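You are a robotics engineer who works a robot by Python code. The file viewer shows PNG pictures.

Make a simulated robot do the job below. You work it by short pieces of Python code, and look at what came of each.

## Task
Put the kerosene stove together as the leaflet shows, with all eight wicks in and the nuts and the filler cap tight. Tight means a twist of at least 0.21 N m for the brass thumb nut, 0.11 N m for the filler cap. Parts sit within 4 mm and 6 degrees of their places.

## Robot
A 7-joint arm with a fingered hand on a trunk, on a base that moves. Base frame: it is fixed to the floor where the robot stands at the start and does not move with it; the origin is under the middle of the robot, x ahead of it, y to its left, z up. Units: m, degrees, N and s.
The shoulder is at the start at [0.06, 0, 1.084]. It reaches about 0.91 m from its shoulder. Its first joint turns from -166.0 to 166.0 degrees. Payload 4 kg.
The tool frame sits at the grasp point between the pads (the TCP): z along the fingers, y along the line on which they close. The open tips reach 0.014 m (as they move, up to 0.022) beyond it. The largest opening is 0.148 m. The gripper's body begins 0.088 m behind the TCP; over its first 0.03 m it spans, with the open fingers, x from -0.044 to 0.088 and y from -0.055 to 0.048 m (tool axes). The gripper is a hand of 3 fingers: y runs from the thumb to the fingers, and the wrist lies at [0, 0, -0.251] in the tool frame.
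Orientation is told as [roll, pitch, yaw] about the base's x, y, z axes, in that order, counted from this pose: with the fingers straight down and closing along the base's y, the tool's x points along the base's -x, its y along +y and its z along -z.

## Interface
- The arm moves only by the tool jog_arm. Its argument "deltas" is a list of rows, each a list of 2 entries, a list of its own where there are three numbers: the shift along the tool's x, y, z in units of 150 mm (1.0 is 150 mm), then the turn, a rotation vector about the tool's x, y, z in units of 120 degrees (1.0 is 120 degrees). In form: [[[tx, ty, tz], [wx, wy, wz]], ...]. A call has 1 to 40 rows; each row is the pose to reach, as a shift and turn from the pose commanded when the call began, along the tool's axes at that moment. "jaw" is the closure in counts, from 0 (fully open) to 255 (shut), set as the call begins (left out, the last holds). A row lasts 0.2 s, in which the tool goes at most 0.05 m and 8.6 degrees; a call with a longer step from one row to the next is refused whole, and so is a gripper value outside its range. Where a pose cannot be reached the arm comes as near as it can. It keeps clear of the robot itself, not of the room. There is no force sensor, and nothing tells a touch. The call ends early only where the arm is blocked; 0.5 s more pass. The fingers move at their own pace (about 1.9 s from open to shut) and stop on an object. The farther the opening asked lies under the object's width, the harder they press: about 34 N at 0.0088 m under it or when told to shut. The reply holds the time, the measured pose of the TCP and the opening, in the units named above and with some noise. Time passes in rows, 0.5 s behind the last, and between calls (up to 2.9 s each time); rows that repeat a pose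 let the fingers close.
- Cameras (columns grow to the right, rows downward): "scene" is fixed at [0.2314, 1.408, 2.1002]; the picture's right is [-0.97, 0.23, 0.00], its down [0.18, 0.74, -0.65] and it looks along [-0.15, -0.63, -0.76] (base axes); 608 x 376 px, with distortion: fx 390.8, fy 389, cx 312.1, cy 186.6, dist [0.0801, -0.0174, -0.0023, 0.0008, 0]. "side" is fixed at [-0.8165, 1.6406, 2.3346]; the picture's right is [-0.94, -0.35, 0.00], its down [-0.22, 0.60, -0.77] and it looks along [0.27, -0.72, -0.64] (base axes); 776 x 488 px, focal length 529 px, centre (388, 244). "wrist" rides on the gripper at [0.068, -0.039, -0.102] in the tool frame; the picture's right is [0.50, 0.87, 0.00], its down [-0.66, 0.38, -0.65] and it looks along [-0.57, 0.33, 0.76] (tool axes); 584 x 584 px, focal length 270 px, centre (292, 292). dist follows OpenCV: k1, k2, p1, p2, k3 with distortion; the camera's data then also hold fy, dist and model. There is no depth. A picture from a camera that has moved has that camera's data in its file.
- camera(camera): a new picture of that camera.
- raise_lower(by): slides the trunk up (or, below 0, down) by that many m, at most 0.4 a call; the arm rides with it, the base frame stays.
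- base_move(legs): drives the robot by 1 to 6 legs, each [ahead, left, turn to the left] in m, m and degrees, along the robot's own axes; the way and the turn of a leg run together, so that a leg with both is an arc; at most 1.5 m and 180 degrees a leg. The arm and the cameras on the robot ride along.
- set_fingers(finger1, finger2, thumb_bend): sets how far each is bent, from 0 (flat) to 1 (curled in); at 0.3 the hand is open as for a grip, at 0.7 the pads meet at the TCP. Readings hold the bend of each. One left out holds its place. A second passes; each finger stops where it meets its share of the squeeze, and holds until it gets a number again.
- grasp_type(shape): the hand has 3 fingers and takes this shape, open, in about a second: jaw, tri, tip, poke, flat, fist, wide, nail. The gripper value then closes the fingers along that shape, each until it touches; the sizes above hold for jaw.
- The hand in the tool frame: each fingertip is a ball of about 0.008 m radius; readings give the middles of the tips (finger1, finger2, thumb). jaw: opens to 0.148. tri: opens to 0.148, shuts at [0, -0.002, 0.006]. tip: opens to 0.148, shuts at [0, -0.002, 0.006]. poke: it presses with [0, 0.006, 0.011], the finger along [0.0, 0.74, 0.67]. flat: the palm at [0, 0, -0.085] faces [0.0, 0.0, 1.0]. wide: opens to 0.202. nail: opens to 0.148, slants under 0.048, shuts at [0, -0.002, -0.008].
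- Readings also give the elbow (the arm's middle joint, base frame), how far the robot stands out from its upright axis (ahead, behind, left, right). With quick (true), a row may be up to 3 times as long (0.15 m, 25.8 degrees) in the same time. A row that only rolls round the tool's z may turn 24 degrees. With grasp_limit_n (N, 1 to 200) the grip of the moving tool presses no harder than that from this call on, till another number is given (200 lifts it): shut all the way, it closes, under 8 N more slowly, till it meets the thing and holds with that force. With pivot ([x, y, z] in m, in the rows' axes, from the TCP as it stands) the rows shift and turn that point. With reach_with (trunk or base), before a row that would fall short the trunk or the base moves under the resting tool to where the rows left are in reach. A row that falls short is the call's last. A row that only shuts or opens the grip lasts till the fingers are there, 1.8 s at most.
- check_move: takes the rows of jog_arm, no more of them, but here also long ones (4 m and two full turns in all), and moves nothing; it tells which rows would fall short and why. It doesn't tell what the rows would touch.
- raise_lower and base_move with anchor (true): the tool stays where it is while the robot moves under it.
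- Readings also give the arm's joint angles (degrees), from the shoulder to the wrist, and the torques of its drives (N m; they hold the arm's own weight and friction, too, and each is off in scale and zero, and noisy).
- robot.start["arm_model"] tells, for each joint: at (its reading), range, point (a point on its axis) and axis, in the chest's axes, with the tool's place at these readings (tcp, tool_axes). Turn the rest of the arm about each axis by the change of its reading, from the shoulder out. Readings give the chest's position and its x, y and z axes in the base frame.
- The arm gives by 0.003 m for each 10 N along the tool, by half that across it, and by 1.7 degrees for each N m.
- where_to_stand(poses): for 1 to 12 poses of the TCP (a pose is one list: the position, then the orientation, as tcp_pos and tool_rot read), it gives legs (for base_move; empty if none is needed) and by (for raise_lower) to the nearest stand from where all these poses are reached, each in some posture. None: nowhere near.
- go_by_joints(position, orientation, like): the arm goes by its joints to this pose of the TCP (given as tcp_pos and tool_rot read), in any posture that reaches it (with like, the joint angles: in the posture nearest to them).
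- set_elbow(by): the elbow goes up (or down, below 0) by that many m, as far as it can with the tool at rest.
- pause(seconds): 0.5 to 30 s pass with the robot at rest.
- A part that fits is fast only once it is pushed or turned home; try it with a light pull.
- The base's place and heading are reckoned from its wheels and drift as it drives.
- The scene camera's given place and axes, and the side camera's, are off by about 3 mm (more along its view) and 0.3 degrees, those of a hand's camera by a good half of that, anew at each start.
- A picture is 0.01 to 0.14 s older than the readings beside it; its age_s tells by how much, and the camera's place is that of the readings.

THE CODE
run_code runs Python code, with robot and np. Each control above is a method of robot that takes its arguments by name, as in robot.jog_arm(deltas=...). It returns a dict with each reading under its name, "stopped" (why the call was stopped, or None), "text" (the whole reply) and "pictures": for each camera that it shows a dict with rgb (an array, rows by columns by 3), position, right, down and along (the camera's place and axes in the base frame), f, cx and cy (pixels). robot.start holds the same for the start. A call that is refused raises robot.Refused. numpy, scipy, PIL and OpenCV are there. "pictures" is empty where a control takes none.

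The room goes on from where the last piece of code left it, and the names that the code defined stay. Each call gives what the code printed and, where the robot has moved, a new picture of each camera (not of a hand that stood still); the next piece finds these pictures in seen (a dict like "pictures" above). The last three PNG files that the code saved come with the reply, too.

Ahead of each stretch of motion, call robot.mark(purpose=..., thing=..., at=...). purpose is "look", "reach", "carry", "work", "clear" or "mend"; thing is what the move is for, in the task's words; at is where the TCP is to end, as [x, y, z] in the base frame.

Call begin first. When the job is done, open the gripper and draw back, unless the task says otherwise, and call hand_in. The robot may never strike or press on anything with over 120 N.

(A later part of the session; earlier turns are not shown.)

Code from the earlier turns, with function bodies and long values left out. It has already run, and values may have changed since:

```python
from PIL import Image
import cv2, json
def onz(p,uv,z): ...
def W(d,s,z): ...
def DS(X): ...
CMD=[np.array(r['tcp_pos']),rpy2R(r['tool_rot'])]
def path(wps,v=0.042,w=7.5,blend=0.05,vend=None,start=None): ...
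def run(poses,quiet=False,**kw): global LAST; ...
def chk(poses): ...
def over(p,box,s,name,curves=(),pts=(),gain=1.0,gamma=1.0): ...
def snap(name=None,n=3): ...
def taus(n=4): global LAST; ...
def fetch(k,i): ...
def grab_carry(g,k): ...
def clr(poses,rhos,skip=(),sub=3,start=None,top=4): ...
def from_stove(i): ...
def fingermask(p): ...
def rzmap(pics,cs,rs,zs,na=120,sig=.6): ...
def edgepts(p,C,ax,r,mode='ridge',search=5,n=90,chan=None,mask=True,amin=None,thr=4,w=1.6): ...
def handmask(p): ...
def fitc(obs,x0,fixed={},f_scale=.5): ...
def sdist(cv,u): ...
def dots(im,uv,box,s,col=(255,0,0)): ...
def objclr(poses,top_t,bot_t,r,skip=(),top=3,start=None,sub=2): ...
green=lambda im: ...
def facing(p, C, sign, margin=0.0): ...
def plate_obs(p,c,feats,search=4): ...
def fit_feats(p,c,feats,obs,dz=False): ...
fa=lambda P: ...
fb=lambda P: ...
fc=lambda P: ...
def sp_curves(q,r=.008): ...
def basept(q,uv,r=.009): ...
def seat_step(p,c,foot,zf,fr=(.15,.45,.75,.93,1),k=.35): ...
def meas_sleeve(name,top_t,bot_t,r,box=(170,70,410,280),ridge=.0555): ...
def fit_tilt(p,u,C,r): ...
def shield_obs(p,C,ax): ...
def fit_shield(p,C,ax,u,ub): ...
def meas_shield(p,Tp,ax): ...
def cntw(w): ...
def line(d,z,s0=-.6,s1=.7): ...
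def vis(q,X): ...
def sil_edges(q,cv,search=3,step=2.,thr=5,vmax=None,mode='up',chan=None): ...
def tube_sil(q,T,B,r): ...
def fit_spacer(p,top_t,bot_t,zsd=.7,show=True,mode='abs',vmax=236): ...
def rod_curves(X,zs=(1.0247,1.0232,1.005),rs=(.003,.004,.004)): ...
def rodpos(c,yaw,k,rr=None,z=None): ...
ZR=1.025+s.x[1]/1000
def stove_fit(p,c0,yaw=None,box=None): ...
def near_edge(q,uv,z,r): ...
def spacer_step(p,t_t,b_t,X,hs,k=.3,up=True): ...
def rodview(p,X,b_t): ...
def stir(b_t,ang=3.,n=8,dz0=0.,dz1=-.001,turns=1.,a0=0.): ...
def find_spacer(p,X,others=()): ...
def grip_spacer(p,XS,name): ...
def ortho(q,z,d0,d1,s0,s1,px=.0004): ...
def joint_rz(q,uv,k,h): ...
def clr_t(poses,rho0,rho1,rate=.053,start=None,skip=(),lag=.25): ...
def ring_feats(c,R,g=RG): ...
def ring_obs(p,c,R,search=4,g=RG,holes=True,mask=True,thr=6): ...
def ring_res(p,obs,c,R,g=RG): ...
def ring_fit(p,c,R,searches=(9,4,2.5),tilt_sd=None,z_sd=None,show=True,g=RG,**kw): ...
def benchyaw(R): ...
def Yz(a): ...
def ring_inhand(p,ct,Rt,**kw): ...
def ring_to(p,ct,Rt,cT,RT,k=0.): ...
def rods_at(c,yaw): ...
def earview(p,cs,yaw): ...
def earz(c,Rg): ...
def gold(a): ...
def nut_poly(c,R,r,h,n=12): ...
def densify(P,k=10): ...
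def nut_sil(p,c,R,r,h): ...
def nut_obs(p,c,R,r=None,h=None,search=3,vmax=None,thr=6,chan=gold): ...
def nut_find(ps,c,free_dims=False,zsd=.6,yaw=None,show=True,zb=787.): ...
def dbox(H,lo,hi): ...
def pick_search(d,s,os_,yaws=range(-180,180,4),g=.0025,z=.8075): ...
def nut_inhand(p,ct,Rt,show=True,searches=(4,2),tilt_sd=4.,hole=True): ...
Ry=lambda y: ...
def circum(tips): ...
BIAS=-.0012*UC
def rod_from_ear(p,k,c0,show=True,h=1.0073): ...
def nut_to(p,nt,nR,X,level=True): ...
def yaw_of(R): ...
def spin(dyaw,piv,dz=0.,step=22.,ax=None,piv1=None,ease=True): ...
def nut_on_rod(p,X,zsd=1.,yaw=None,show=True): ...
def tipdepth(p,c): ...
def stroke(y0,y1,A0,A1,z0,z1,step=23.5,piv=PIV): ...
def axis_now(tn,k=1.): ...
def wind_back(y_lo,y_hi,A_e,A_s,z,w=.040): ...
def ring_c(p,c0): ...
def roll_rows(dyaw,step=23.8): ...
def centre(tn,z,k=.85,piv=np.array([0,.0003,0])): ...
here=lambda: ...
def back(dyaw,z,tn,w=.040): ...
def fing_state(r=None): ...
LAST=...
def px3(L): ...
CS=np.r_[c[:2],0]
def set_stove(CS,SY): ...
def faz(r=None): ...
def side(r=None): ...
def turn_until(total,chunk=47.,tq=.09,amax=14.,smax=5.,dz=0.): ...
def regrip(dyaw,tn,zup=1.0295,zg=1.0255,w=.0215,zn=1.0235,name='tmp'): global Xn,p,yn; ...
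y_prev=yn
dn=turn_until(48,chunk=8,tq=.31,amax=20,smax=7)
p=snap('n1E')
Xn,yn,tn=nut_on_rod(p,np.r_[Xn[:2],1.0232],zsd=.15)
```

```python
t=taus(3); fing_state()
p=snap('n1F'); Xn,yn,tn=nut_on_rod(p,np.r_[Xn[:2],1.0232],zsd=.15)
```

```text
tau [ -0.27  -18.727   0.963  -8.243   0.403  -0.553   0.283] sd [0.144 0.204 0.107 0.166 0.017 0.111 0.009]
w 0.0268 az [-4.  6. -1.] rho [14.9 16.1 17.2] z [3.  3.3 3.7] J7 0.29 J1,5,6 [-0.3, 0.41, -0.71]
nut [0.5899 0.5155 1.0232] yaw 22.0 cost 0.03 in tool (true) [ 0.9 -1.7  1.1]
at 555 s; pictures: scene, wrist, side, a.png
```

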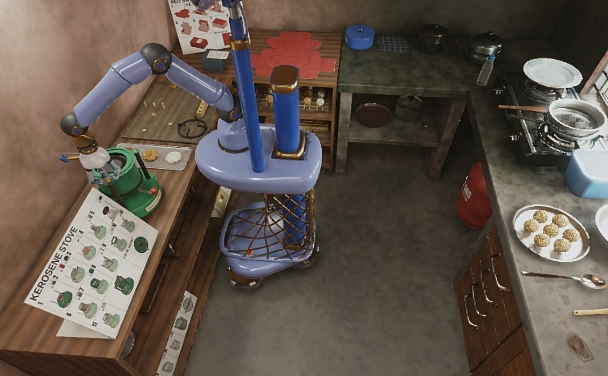

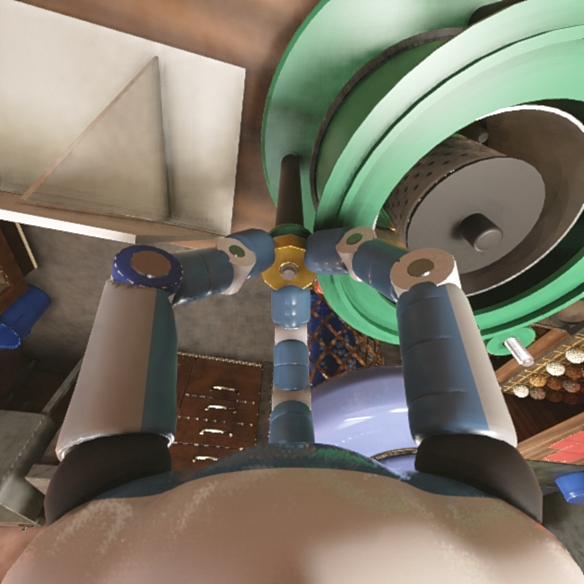

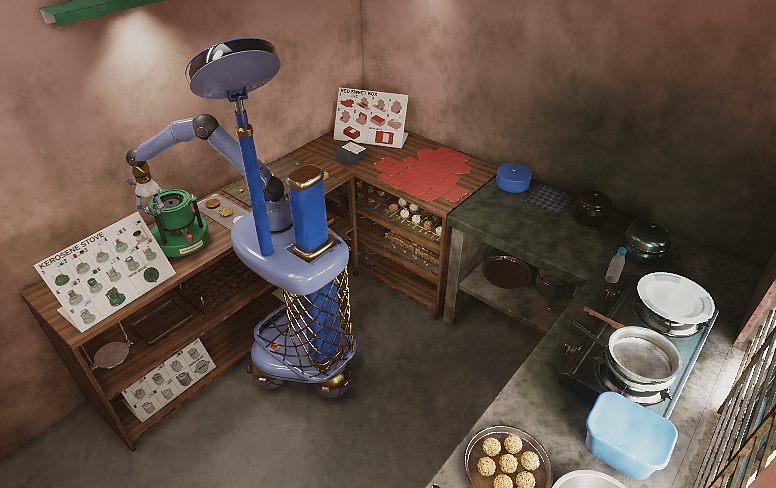

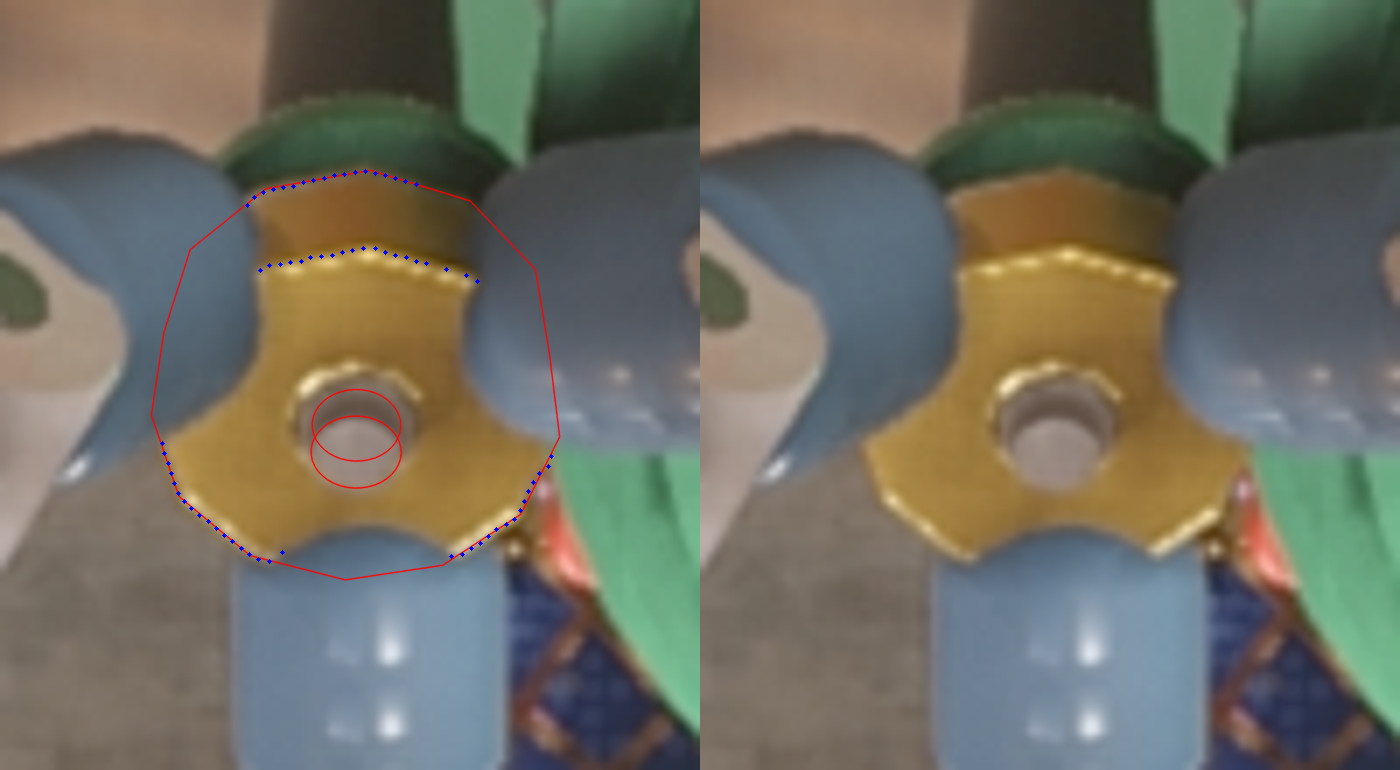

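```python
y_prev=yn
run(roll_rows(-6,step=8),quiet=True); fing_state()
p=snap('n1G'); Xn,yn,tn=nut_on_rod(p,np.r_[Xn[:2],1.0232],zsd=.15,show=False)
robot.mark(purpose='clear',thing='brass thumb nut',at=[float(v) for v in CMD[0]+[0,0,.03]])
run(here(),jaw=cntw(.040),quiet=True); fing_state()
p=snap('n1H'); Xn,yn,tn=nut_on_rod(p,np.r_[Xn[:2],1.0232],zsd=.15); c,_,_=ring_c(p,CS); print(DS(c),LAST['joint torques'])
```

```text
w 0.0268 az [-7. -3. -1.] rho [14.7 14.8 17.2] z [2.9 3.1 3.7] J7 0.36 J1,5,6 [0.35, 0.07, -0.69]
nut [0.5907 0.5147 1.0232] yaw 22.6 cost 0.035 in tool (true) [ 1.3 -1.8  1.3]
w 0.0404 az [-4. -0. -1.] rho [24.  28.  27.5] z [5.4 6.2 5.1] J7 0.03 J1,5,6 [1.06, -0.6, 0.15]
nut [0.5901 0.5154 1.0232] yaw 23.0 cost 0.035 in tool (true) [ 1.5 -0.6  4.5]
[0.6236 0.4225 1.0072] [1.06, -14.47, -0.93, -4.97, -0.6, 0.15, 0.03]
at 558 s; pictures: scene, wrist, side, a.png
```

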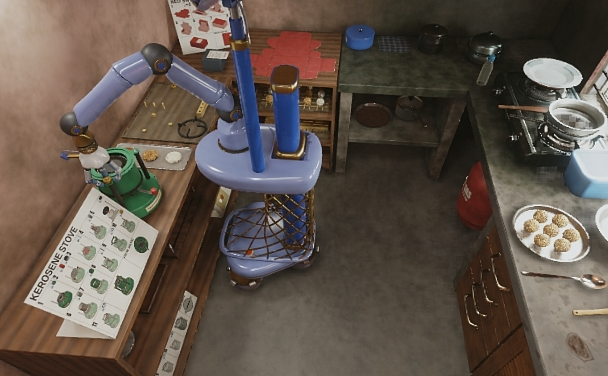

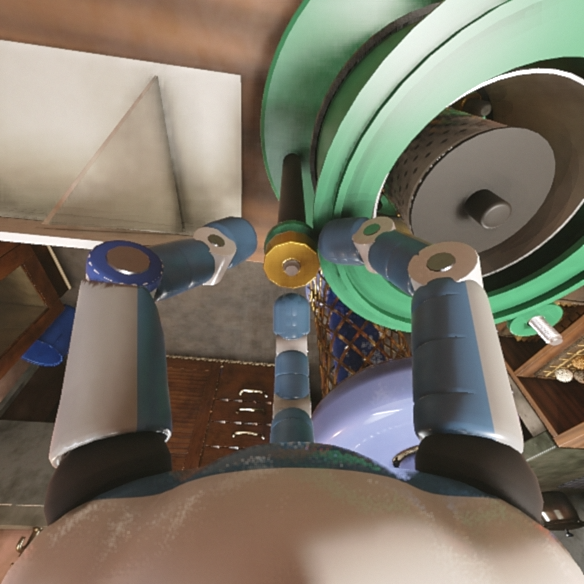

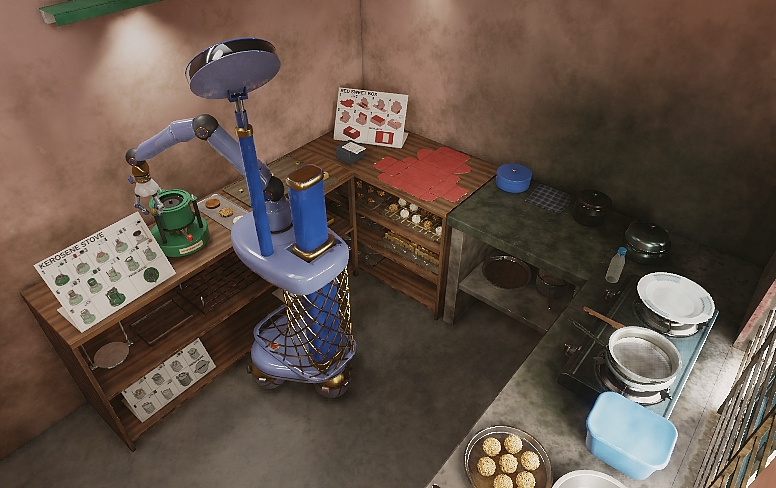

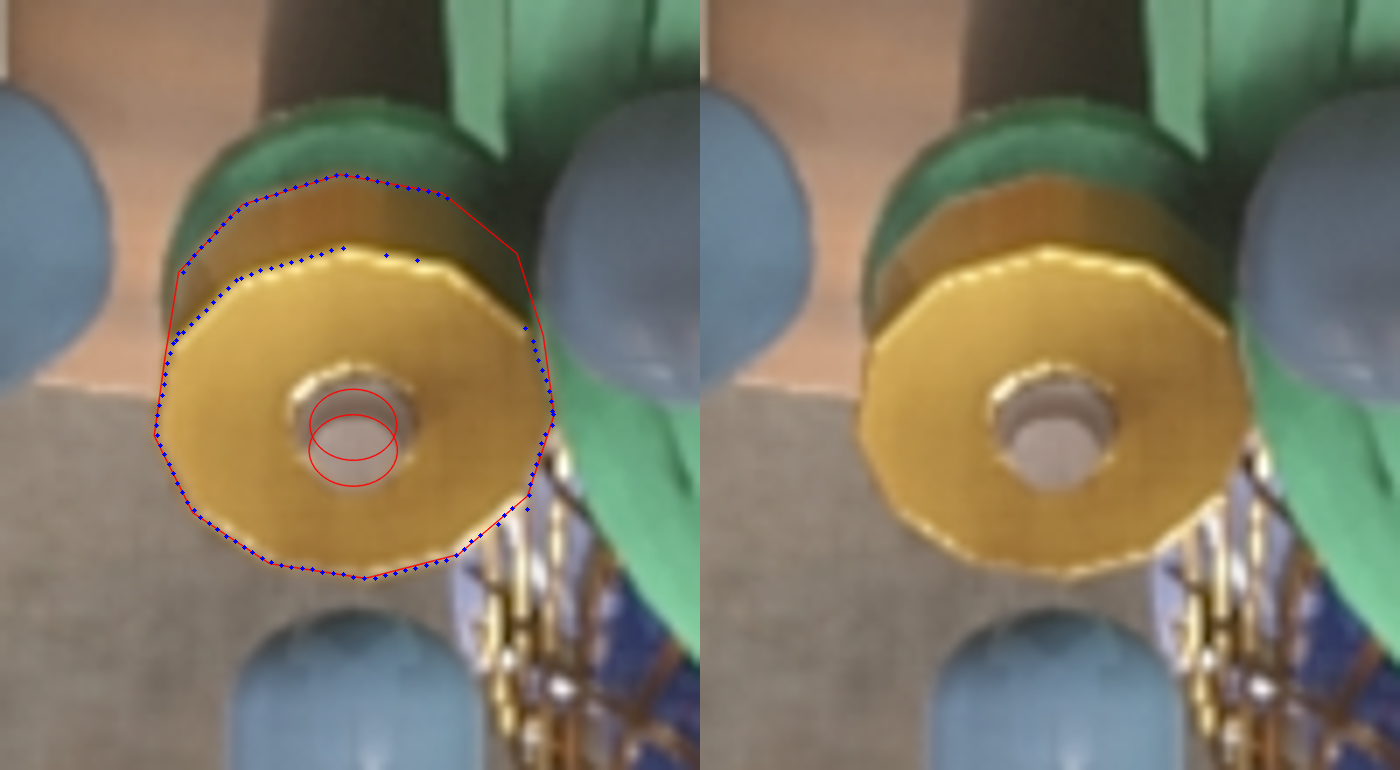

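```python
CS=np.r_[c[:2],0]; SY=-10.9; set_stove(CS,SY)
P0,R0=CMD[0].copy(),CMD[1].copy()
N2=W(.452,-.275,.803); Rn=Ry(128); hov=N2+W(-.009,0,.032)-np.array([.003,-.0025,0])
ps=path([(P0+W(0,.001,.055),R0),(W(.56,.30,1.075),Ry(137)),(W(.49,-.10,.96),Ry(130)),(hov+[0,0,.05],Rn),(hov,Rn)],v=.047,blend=.028)
clr(ps,.028); print(len(ps),[DS(x[0]).round(3).tolist() for x in ps[:3]])
robot.mark(purpose='reach',thing='brass thumb nut',at=[float(v) for v in N2+W(-.009,0,.005)])
run(ps); fing_state()
p=snap('n2a'); X2,y2=nut_find([p],N2,zb=793.,zsd=.3,yaw=1.7)
```

```text
clear [('nutB', 0.0024), ('ring', 0.0074), ('flange', 0.0118), ('leaf0', 0.0119)]
22 [[0.588, 0.517, 1.05], [0.585, 0.493, 1.08], [0.579, 0.449, 1.079]]
t 563.4 stopped None tcp [0.3295, -0.4023, 0.8327] ds [ 0.4416 -0.2747  0.8327] rot [0.1, 0.0, 128.4] w 0.0415 bend [0.59, 0.59, 0.59]
   q [51.4, 56.4, -17.3, 83.3, 21.0, 43.5, 46.1] tau [-0.29, -19.41, -1.54, -4.6, 0.05, -0.1, -0.02] err_mm [ 1.8 -1.7 -2.3] trunk [-0.572, 0.018]
w 0.0415 az [ 2. -0.  1.] rho [28.9 28.  27.9] z [6.4 6.2 5.5] J7 -0.02 J1,5,6 [-0.29, 0.05, -0.1]
nut [ 0.4514 -0.2737  0.803 ] yaw 1.1 r,h [13.85 10.  ] cost 0.021 [87]
at 563 s; pictures: scene, wrist, side, a.png
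```

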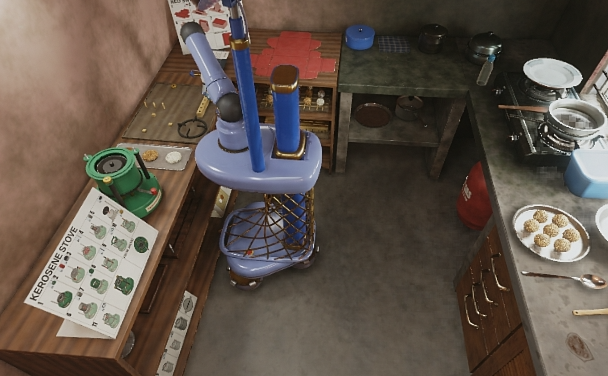

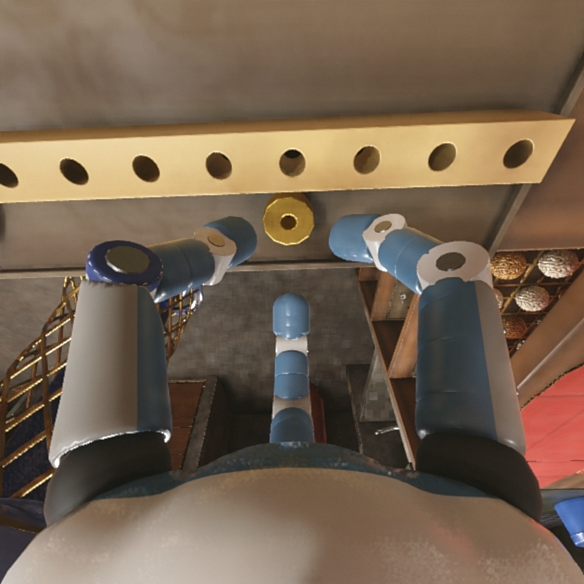

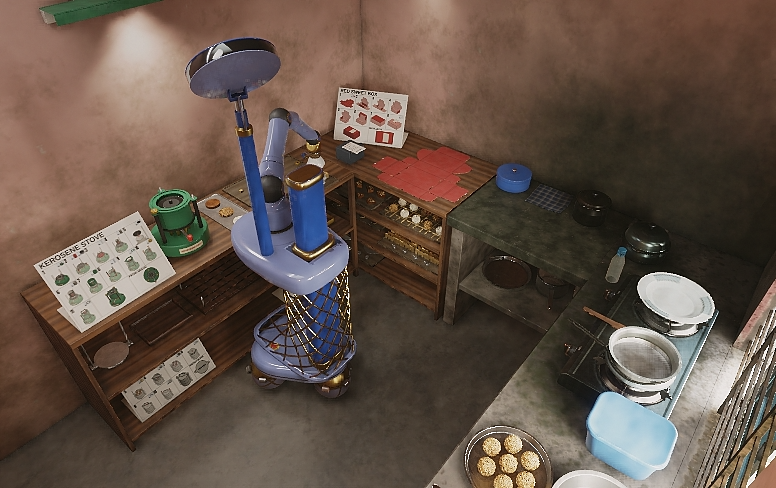

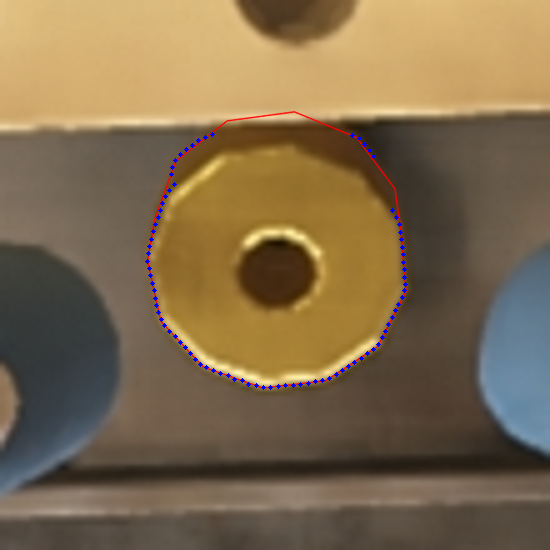

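```python
print('rack edge',DS(onz(p,np.array((290,191.6)),.8157)))
X2t=X2-p['R']@BIAS; R=CMD[1]; err=p['tcp']-CMD[0]; print(DS(X2t),err,DS(p['tcp']))
g=np.r_[X2t[:2],.8075]+W(-.009,0,0)-err*[.9,.9,.7]
run(path([(g+[0,0,.012],R),(g,R)],v=.011)); fing_state()
p=snap('n2b'); Image.fromarray(over(p,(190,170,400,340),6,None)).save('b.png')
```

```text
rack edge [ 0.473  -0.2756  0.8157]
[ 0.4526 -0.2738  0.803 ] [ 0.0014 -0.0014 -0.0017] [ 0.4411 -0.2745  0.8333]
t 564.5 stopped None tcp [0.3321, -0.4033, 0.808] ds [ 0.4444 -0.2748  0.808 ] rot [0.1, 0.0, 128.3] w 0.0416 bend [0.59, 0.59, 0.59]
   q [51.5, 59.6, -16.7, 81.9, 21.7, 41.6, 46.2] tau [-1.05, -18.62, -1.06, -4.19, 0.16, -0.09, -0.02] err_mm [ 1.6 -2.4 -0.7] trunk [-0.572, 0.018]
w 0.0416 az [ 3. -0.  1.] rho [28.5 28.  27.9] z [5.6 6.2 5.5] J7 -0.02 J1,5,6 [-1.05, 0.16, -0.09]
at 565 s; pictures: scene, wrist, side, b.png
```

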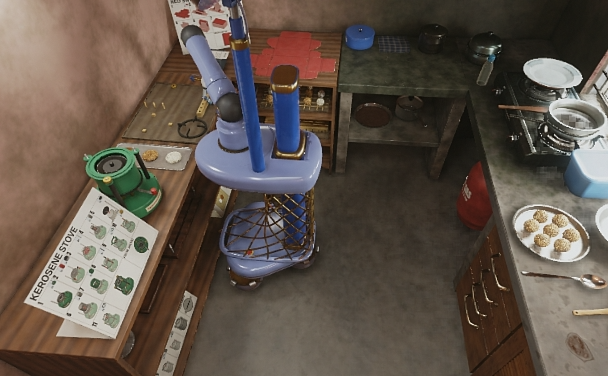

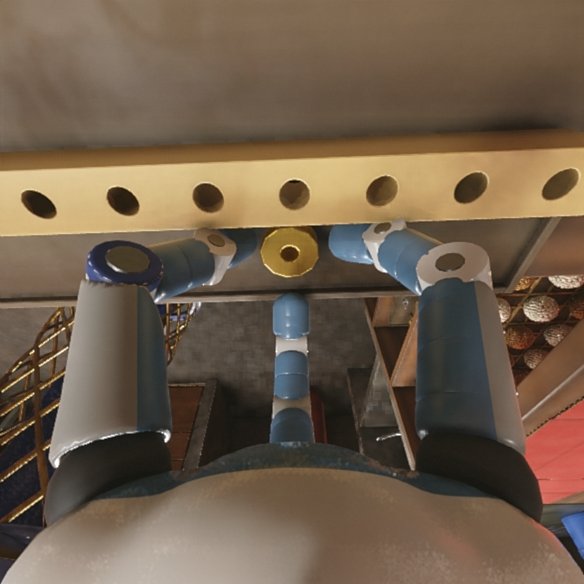

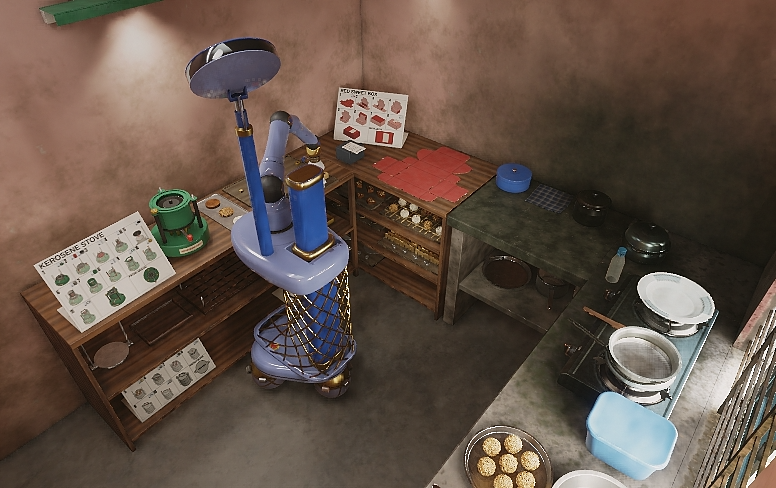

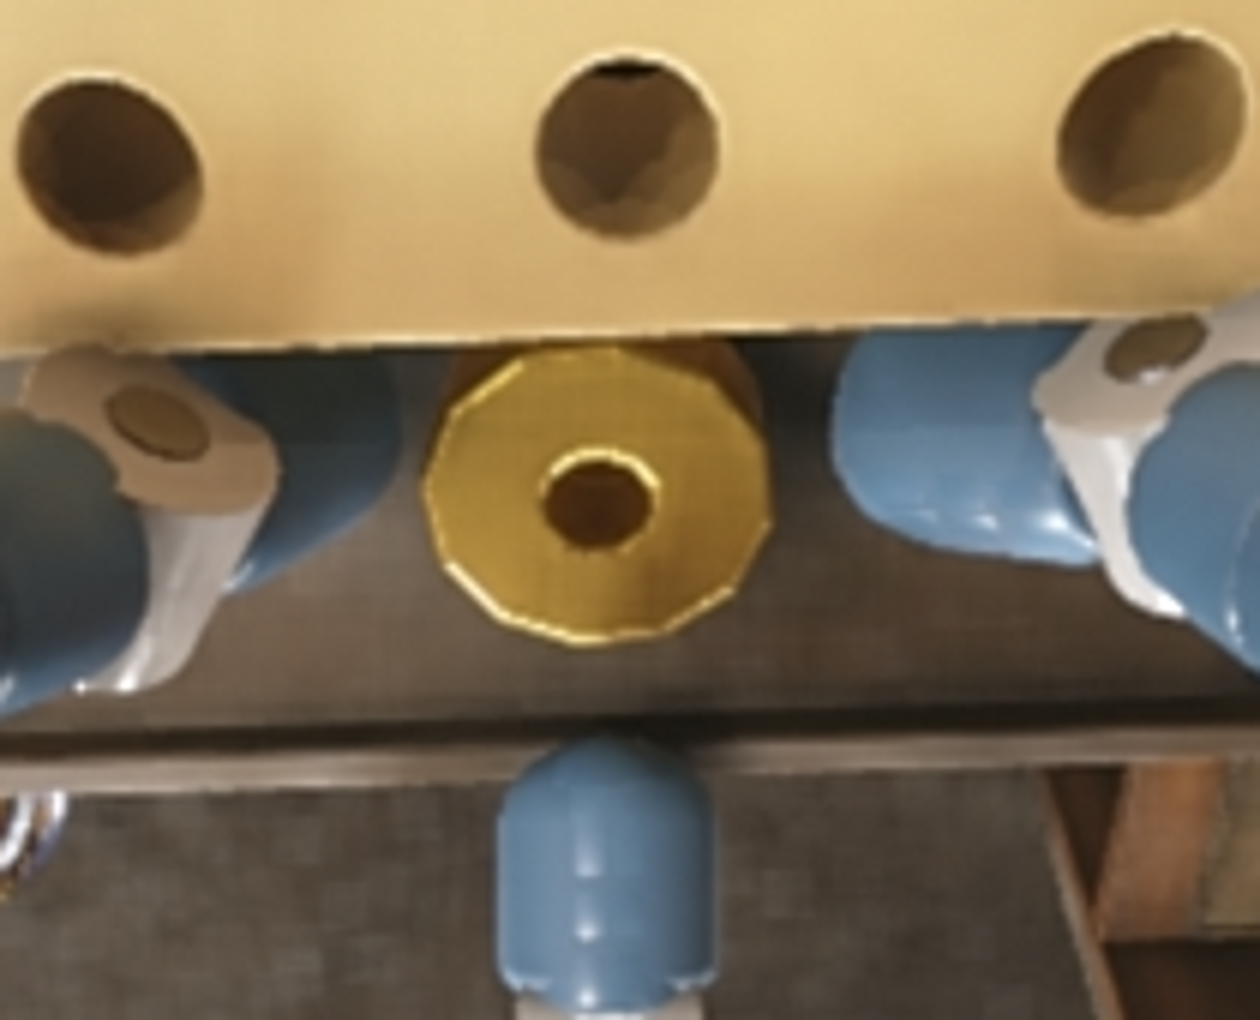

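```python
import inspect
p=snap('n2c'); Image.fromarray(cv2.resize(p['rgb'],None,fx=1.7,fy=1.7,interpolation=cv2.INTER_CUBIC)).save('a.png')
```

```text
at 565 s; pictures: a.png
```

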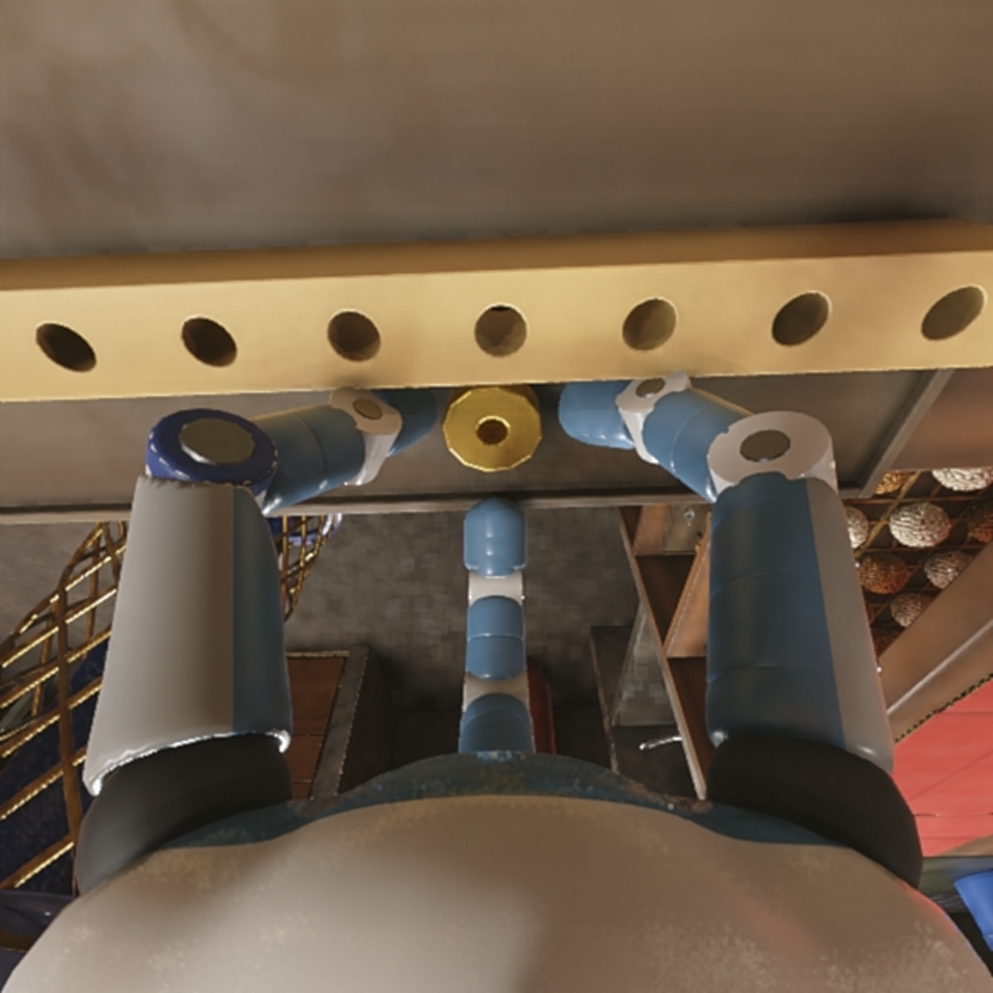

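```python
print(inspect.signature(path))
r=run(here(),jaw=255,grasp_limit_n=10); fing_state()
p=snap('n2d'); Image.fromarray(cv2.resize(p['rgb'][150:400,170:420],None,fx=4,fy=4,interpolation=cv2.INTER_CUBIC)).save('b.png')
X2b,y2b=nut_find([p],X2,zb=793.,zsd=.3); print('in tool',(p['R'].T@(X2b-p['tcp'])-BIAS)*1000)
```

```text
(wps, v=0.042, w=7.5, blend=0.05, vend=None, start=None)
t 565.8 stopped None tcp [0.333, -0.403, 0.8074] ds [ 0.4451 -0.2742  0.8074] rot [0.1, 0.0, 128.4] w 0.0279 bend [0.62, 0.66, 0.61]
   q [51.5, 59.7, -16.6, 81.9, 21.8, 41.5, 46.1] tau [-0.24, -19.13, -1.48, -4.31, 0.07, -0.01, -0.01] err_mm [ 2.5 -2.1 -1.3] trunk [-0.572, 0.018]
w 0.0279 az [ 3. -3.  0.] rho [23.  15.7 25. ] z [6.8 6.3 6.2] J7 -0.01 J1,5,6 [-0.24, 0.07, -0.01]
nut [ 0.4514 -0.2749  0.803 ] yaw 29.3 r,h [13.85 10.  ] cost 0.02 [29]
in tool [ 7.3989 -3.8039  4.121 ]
at 566 s; pictures: scene, wrist, side, b.png, a.png
```

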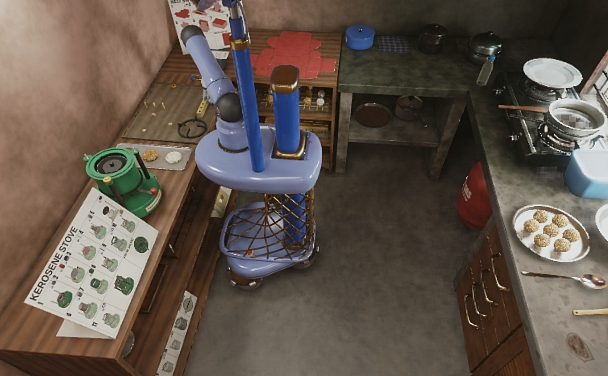

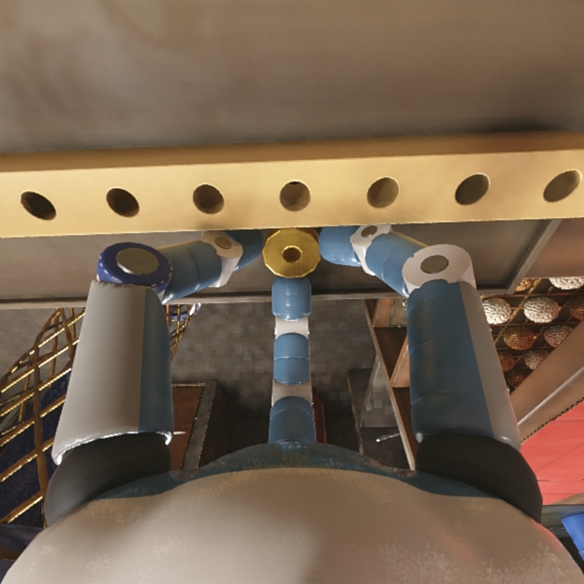

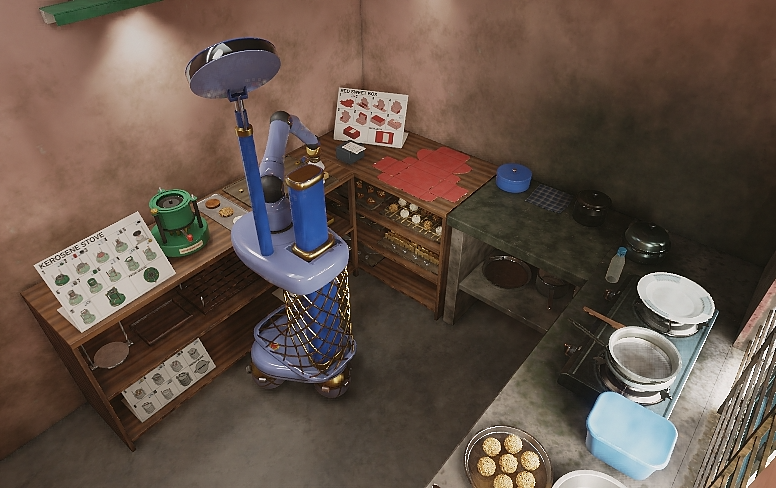

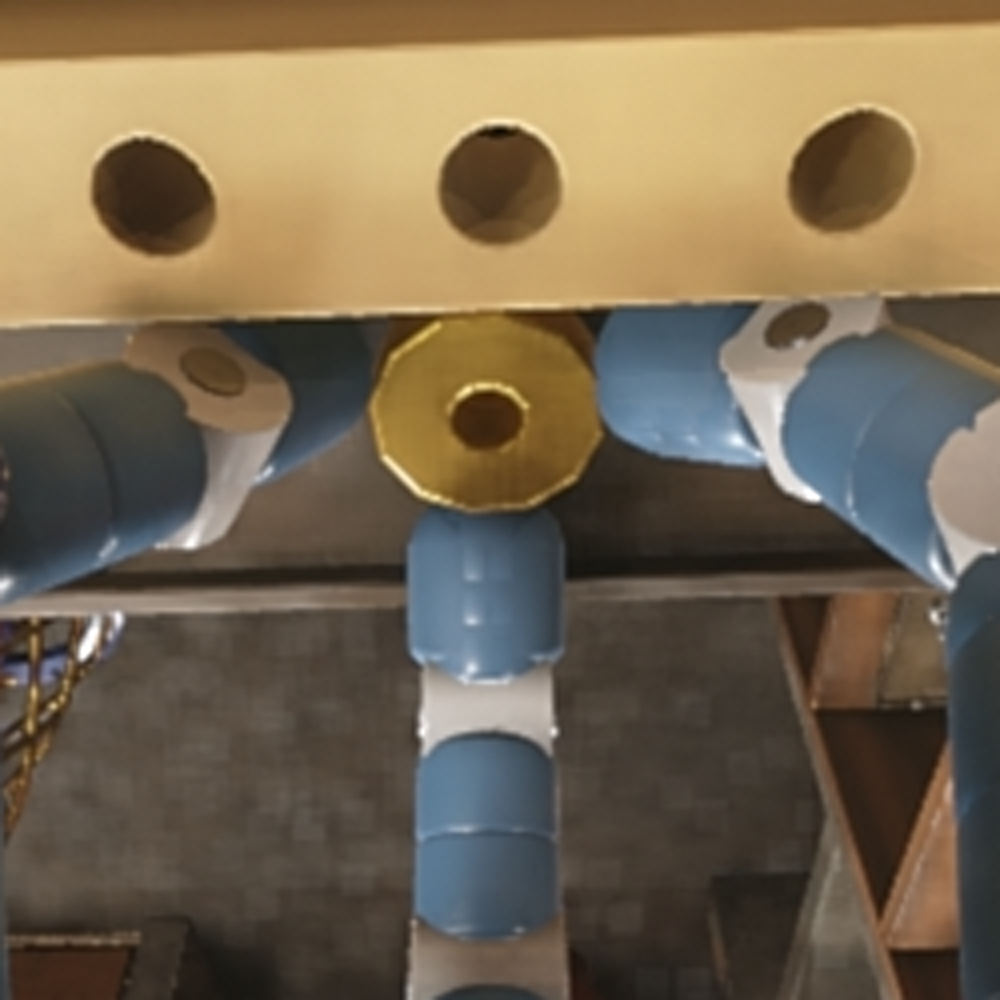

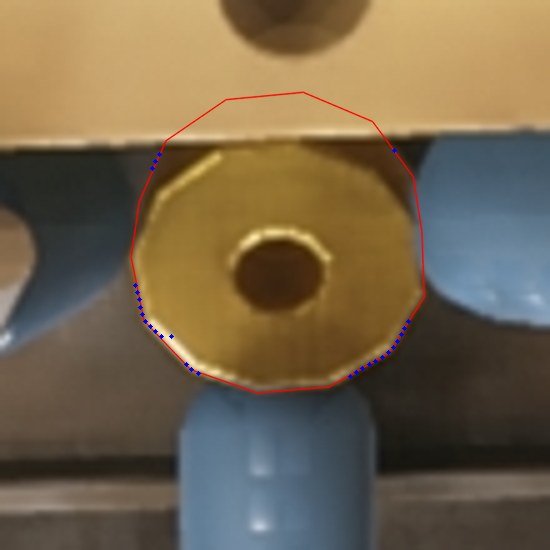

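```python
set_stove(CS,SY)
RA=rods_at(CS,SY)[0]; print(DS(RA), DS(CS),SY)
def circum(r=None):
    t=np.array((r or LAST)['fingertips'])[:,:2]; A=2*(t[1:]-t[0]); b=(t[1:]**2).sum(1)-(t[0]**2).sum(); c=np.linalg.solve(A,b); return c,np.linalg.norm(t[0]-c)
print(circum())
nt2=np.array([.0055,-.0035,.005])
Rg=Ry(88); Xh=np.r_[RA[:2],ZR+.016+.020]; Ph=Xh-Rg@nt2
P0=CMD[0].copy()
wps=[(P0+[0,0,.03],CMD[1]),(W(.47,-.22,.90),Ry(165)),(W(.53,-.04,1.02),Ry(255)),(W(.60,.17,1.09),Ry(345)),(W(.69,.35,1.098),Ry(430)),(Ph+[0,0,.012],Rg),(Ph,Rg)]
poses=[(P0+[0,0,.006],CMD[1].copy()),(P0+[0,0,.016],CMD[1].copy())]
rest=path(wps,v=.05,w=17,blend=.04,start=poses[-1])
poses+=rest; print(len(poses))
for P,R in poses: print(DS(P).round(3),round(yaw_of(R)))
clr(poses[3:],.023,start=poses[2]); objclr(poses[3:],nt2,nt2+[0,0,.016],.014,start=poses[2])
chk(poses)
```

```text
[0.7198 0.404  0.    ] [0.6236 0.4225 0.    ] -10.9
(array([ 0.0048, -0.0037]), np.float64(0.021765765478635606))
23
[ 0.442 -0.273  0.815] 128
[ 0.442 -0.273  0.825] 128
[ 0.446 -0.266  0.847] 133
[ 0.458 -0.242  0.875] 150
[ 0.471 -0.215  0.901] 167
[ 0.482 -0.183  0.925] -176
[ 0.494 -0.149  0.947] -160
[ 0.505 -0.115  0.97 ] -143
[ 0.516 -0.081  0.992] -126
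[ 0.528 -0.047  1.014] -109
[ 0.54  -0.009  1.03 ] -92
[0.553 0.03  1.043] -75
[0.566 0.069 1.056] -58
[0.58  0.109 1.07 ] -41
[0.593 0.149 1.082] -24
[0.609 0.187 1.09 ] -7
[0.626 0.222 1.092] 10
[0.644 0.258 1.094] 27
[0.662 0.294 1.096] 44
[0.68  0.33  1.097] 61
[0.698 0.369 1.092] 76
[0.712 0.402 1.081] 86
[0.715 0.408 1.067] 88
clear [('rodA', 0.0302), ('ring', 0.0409), ('wall', 0.0424), ('flange', 0.0453)]
obj clear [('rodA', 0.0224), ('ring', 0.0352), ('flange', 0.0388)]
every row is in reach
fingertips at the last pose, as now bent (base frame): [[0.797, 0.135, 1.061], [0.804, 0.166, 1.061], [0.834, 0.154, 1.061]]
at 566 s; pictures: scene, wrist, side
```

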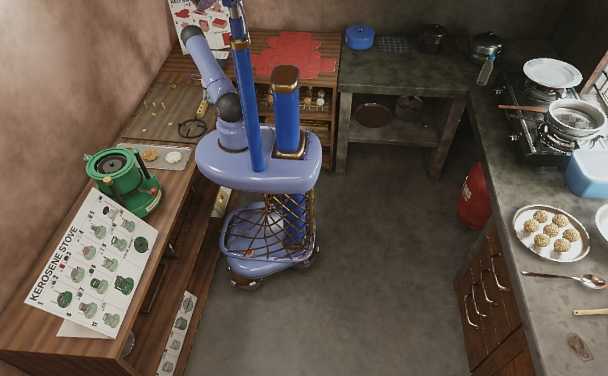

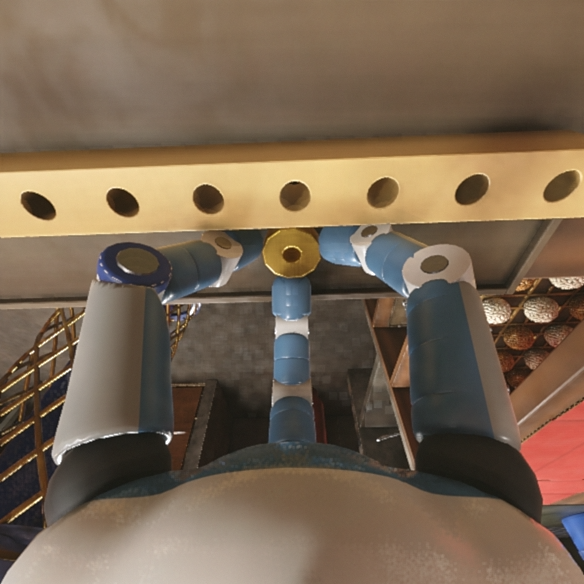

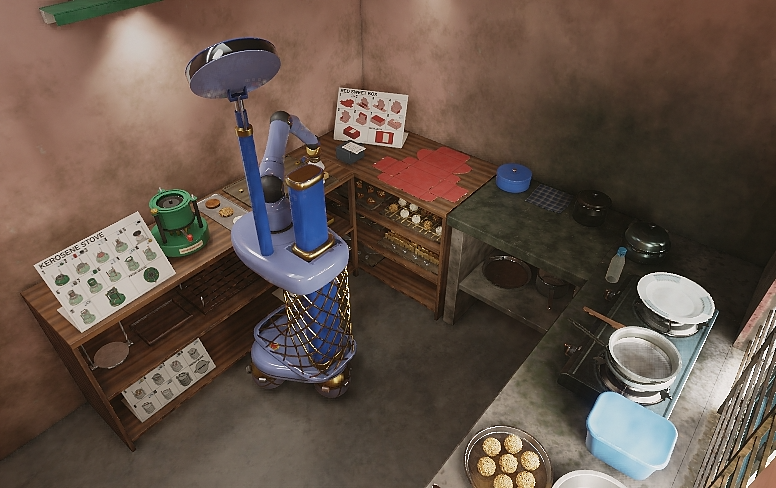

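```python
robot.mark(purpose='carry',thing='brass thumb nut',at=[float(x) for x in np.r_[RA[:2],1.031]])
r=run(poses[:3]); fing_state(); print(circum())
p=snap('n2e')
out=nut_inhand(p,np.array([.0048,-.0037,.0055])+BIAS,p['R'].T@Yz(y2b),usd=3.)
print(out)
```

```text
t 567.1 stopped None tcp [0.3397, -0.3961, 0.8437] ds [ 0.4492 -0.2655  0.8437] rot [-0.2, 0.0, 133.2] w 0.0244 bend [0.64, 0.7, 0.61]
   q [50.7, 54.5, -16.6, 84.4, 19.8, 44.1, 43.1] tau [0.28, -19.0, -1.39, -5.03, 0.02, 0.01, -0.04] err_mm [ 3.6 -0.5 -2.9] trunk [-0.572, 0.018]
w 0.0244 az [1. 1. 0.] rho [19.8  9.5 22. ] z [5.5 4.  4.9] J7 -0.04 J1,5,6 [0.28, 0.02, 0.01]
(array([ 0.0071, -0.0052]), np.float64(0.018271428210019893))
Traceback (most recent call last):
  File "code289", line 5, in <module>
    out=nut_inhand(p,np.array([.0048,-.0037,.0055])+BIAS,p['R'].T@Yz(y2b),usd=3.)
  File "code288", line 5, in circum
    t=np.array((r or LAST)['fingertips'])[:,:2]; A=2*(t[1:]-t[0]); b=(t[1:]**2).sum(1)-(t[0]**2).sum(); c=np.linalg.solve(A,b); return c,np.linalg.norm(t[0]-c)
               ~~~~~~~~~~~^^^^^^^^^^^^^^
TypeError: list indices must be integers or slices, not str
at 567 s; pictures: scene, wrist, side
```

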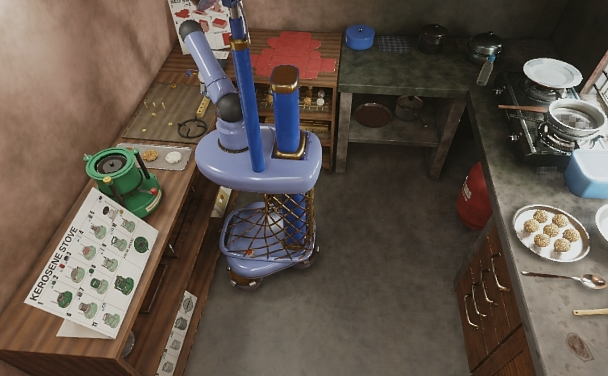

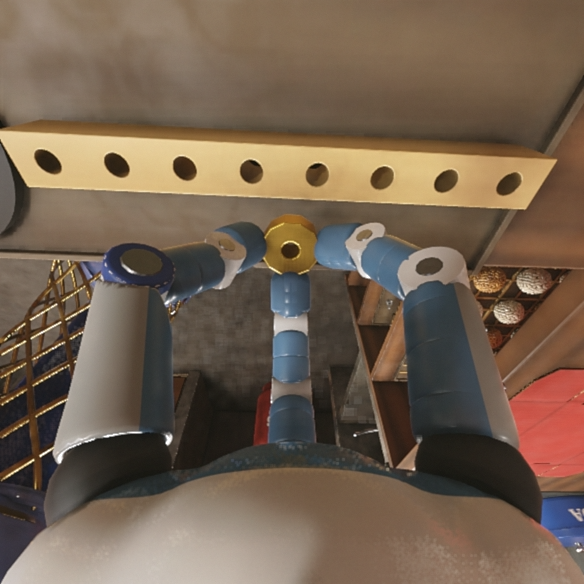

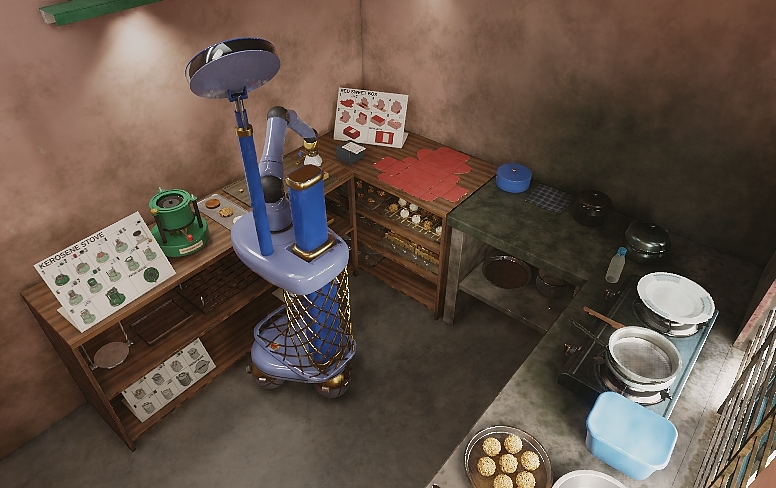

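```python
import dis
Image.fromarray(cv2.resize(p['rgb'][190:340,215:365],None,fx=6,fy=6,interpolation=cv2.INTER_CUBIC)).save('b.png')
ins=list(dis.get_instructions(nut_inhand))
for i,x in enumerate(ins):
    if x.argval=='circum':
        for y in ins[max(0,i-2):i+25]: print(y.opname,y.argrepr)
print(LAST['text'])
import linecache
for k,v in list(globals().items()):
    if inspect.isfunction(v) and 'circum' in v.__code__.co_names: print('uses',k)
```

```text
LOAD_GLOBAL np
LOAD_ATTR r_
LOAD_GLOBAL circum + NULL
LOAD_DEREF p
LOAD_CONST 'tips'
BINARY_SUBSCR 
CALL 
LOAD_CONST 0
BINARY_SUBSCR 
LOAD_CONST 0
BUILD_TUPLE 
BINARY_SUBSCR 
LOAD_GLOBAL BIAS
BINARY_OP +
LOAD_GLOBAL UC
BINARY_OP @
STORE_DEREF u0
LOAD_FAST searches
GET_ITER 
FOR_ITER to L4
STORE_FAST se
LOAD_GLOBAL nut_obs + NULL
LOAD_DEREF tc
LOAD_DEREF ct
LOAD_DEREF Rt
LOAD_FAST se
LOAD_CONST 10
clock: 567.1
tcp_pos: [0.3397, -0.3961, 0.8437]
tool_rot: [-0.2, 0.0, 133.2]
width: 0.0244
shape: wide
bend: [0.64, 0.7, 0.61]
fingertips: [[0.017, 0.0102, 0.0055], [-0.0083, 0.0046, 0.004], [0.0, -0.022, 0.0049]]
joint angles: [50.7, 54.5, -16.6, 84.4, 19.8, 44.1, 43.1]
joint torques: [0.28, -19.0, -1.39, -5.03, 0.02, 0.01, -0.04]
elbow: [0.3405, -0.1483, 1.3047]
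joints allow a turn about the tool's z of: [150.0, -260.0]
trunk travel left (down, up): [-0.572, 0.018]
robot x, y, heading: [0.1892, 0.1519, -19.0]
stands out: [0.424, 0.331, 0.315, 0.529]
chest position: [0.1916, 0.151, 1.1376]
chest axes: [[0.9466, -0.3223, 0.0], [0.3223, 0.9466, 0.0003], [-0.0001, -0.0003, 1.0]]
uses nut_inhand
at 567 s; pictures: b.png
```

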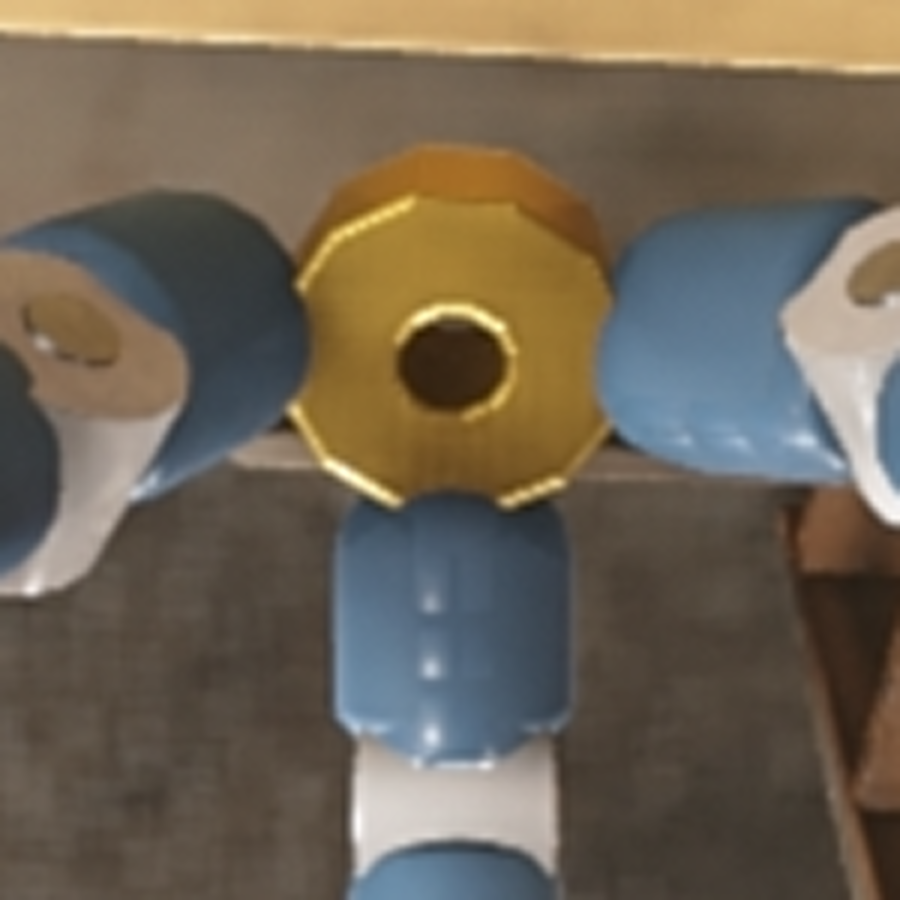

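```python
def circum(tips=None):
    t=np.array(LAST['fingertips'] if tips is None else tips)[:,:2]; A=2*(t[1:]-t[0]); b=(t[1:]**2).sum(1)-(t[0]**2).sum(); c=np.linalg.solve(A,b); return c,np.linalg.norm(t[0]-c)
out=nut_inhand(p,np.array([.0071,-.0052,.0040])+BIAS,p['R'].T@Yz(y2b),usd=1.)
print(out)
```

```text
nut top [ 0.4573 -0.2653  0.8381] tilt(d,s) [9.2 3.3] in hand [ 6.9 -4.5  6.2] [ 6.6 -7.4] yaw in hand -76.2 res 0.24 61 14 28
(array([ 0.0069, -0.0045,  0.0062]), array([[ 0.2352, -0.965 ,  0.1156],
       [-0.9596, -0.2495, -0.1298],
       [ 0.1541, -0.0804, -0.9848]]))
at 567 s; pictures: a.png
```

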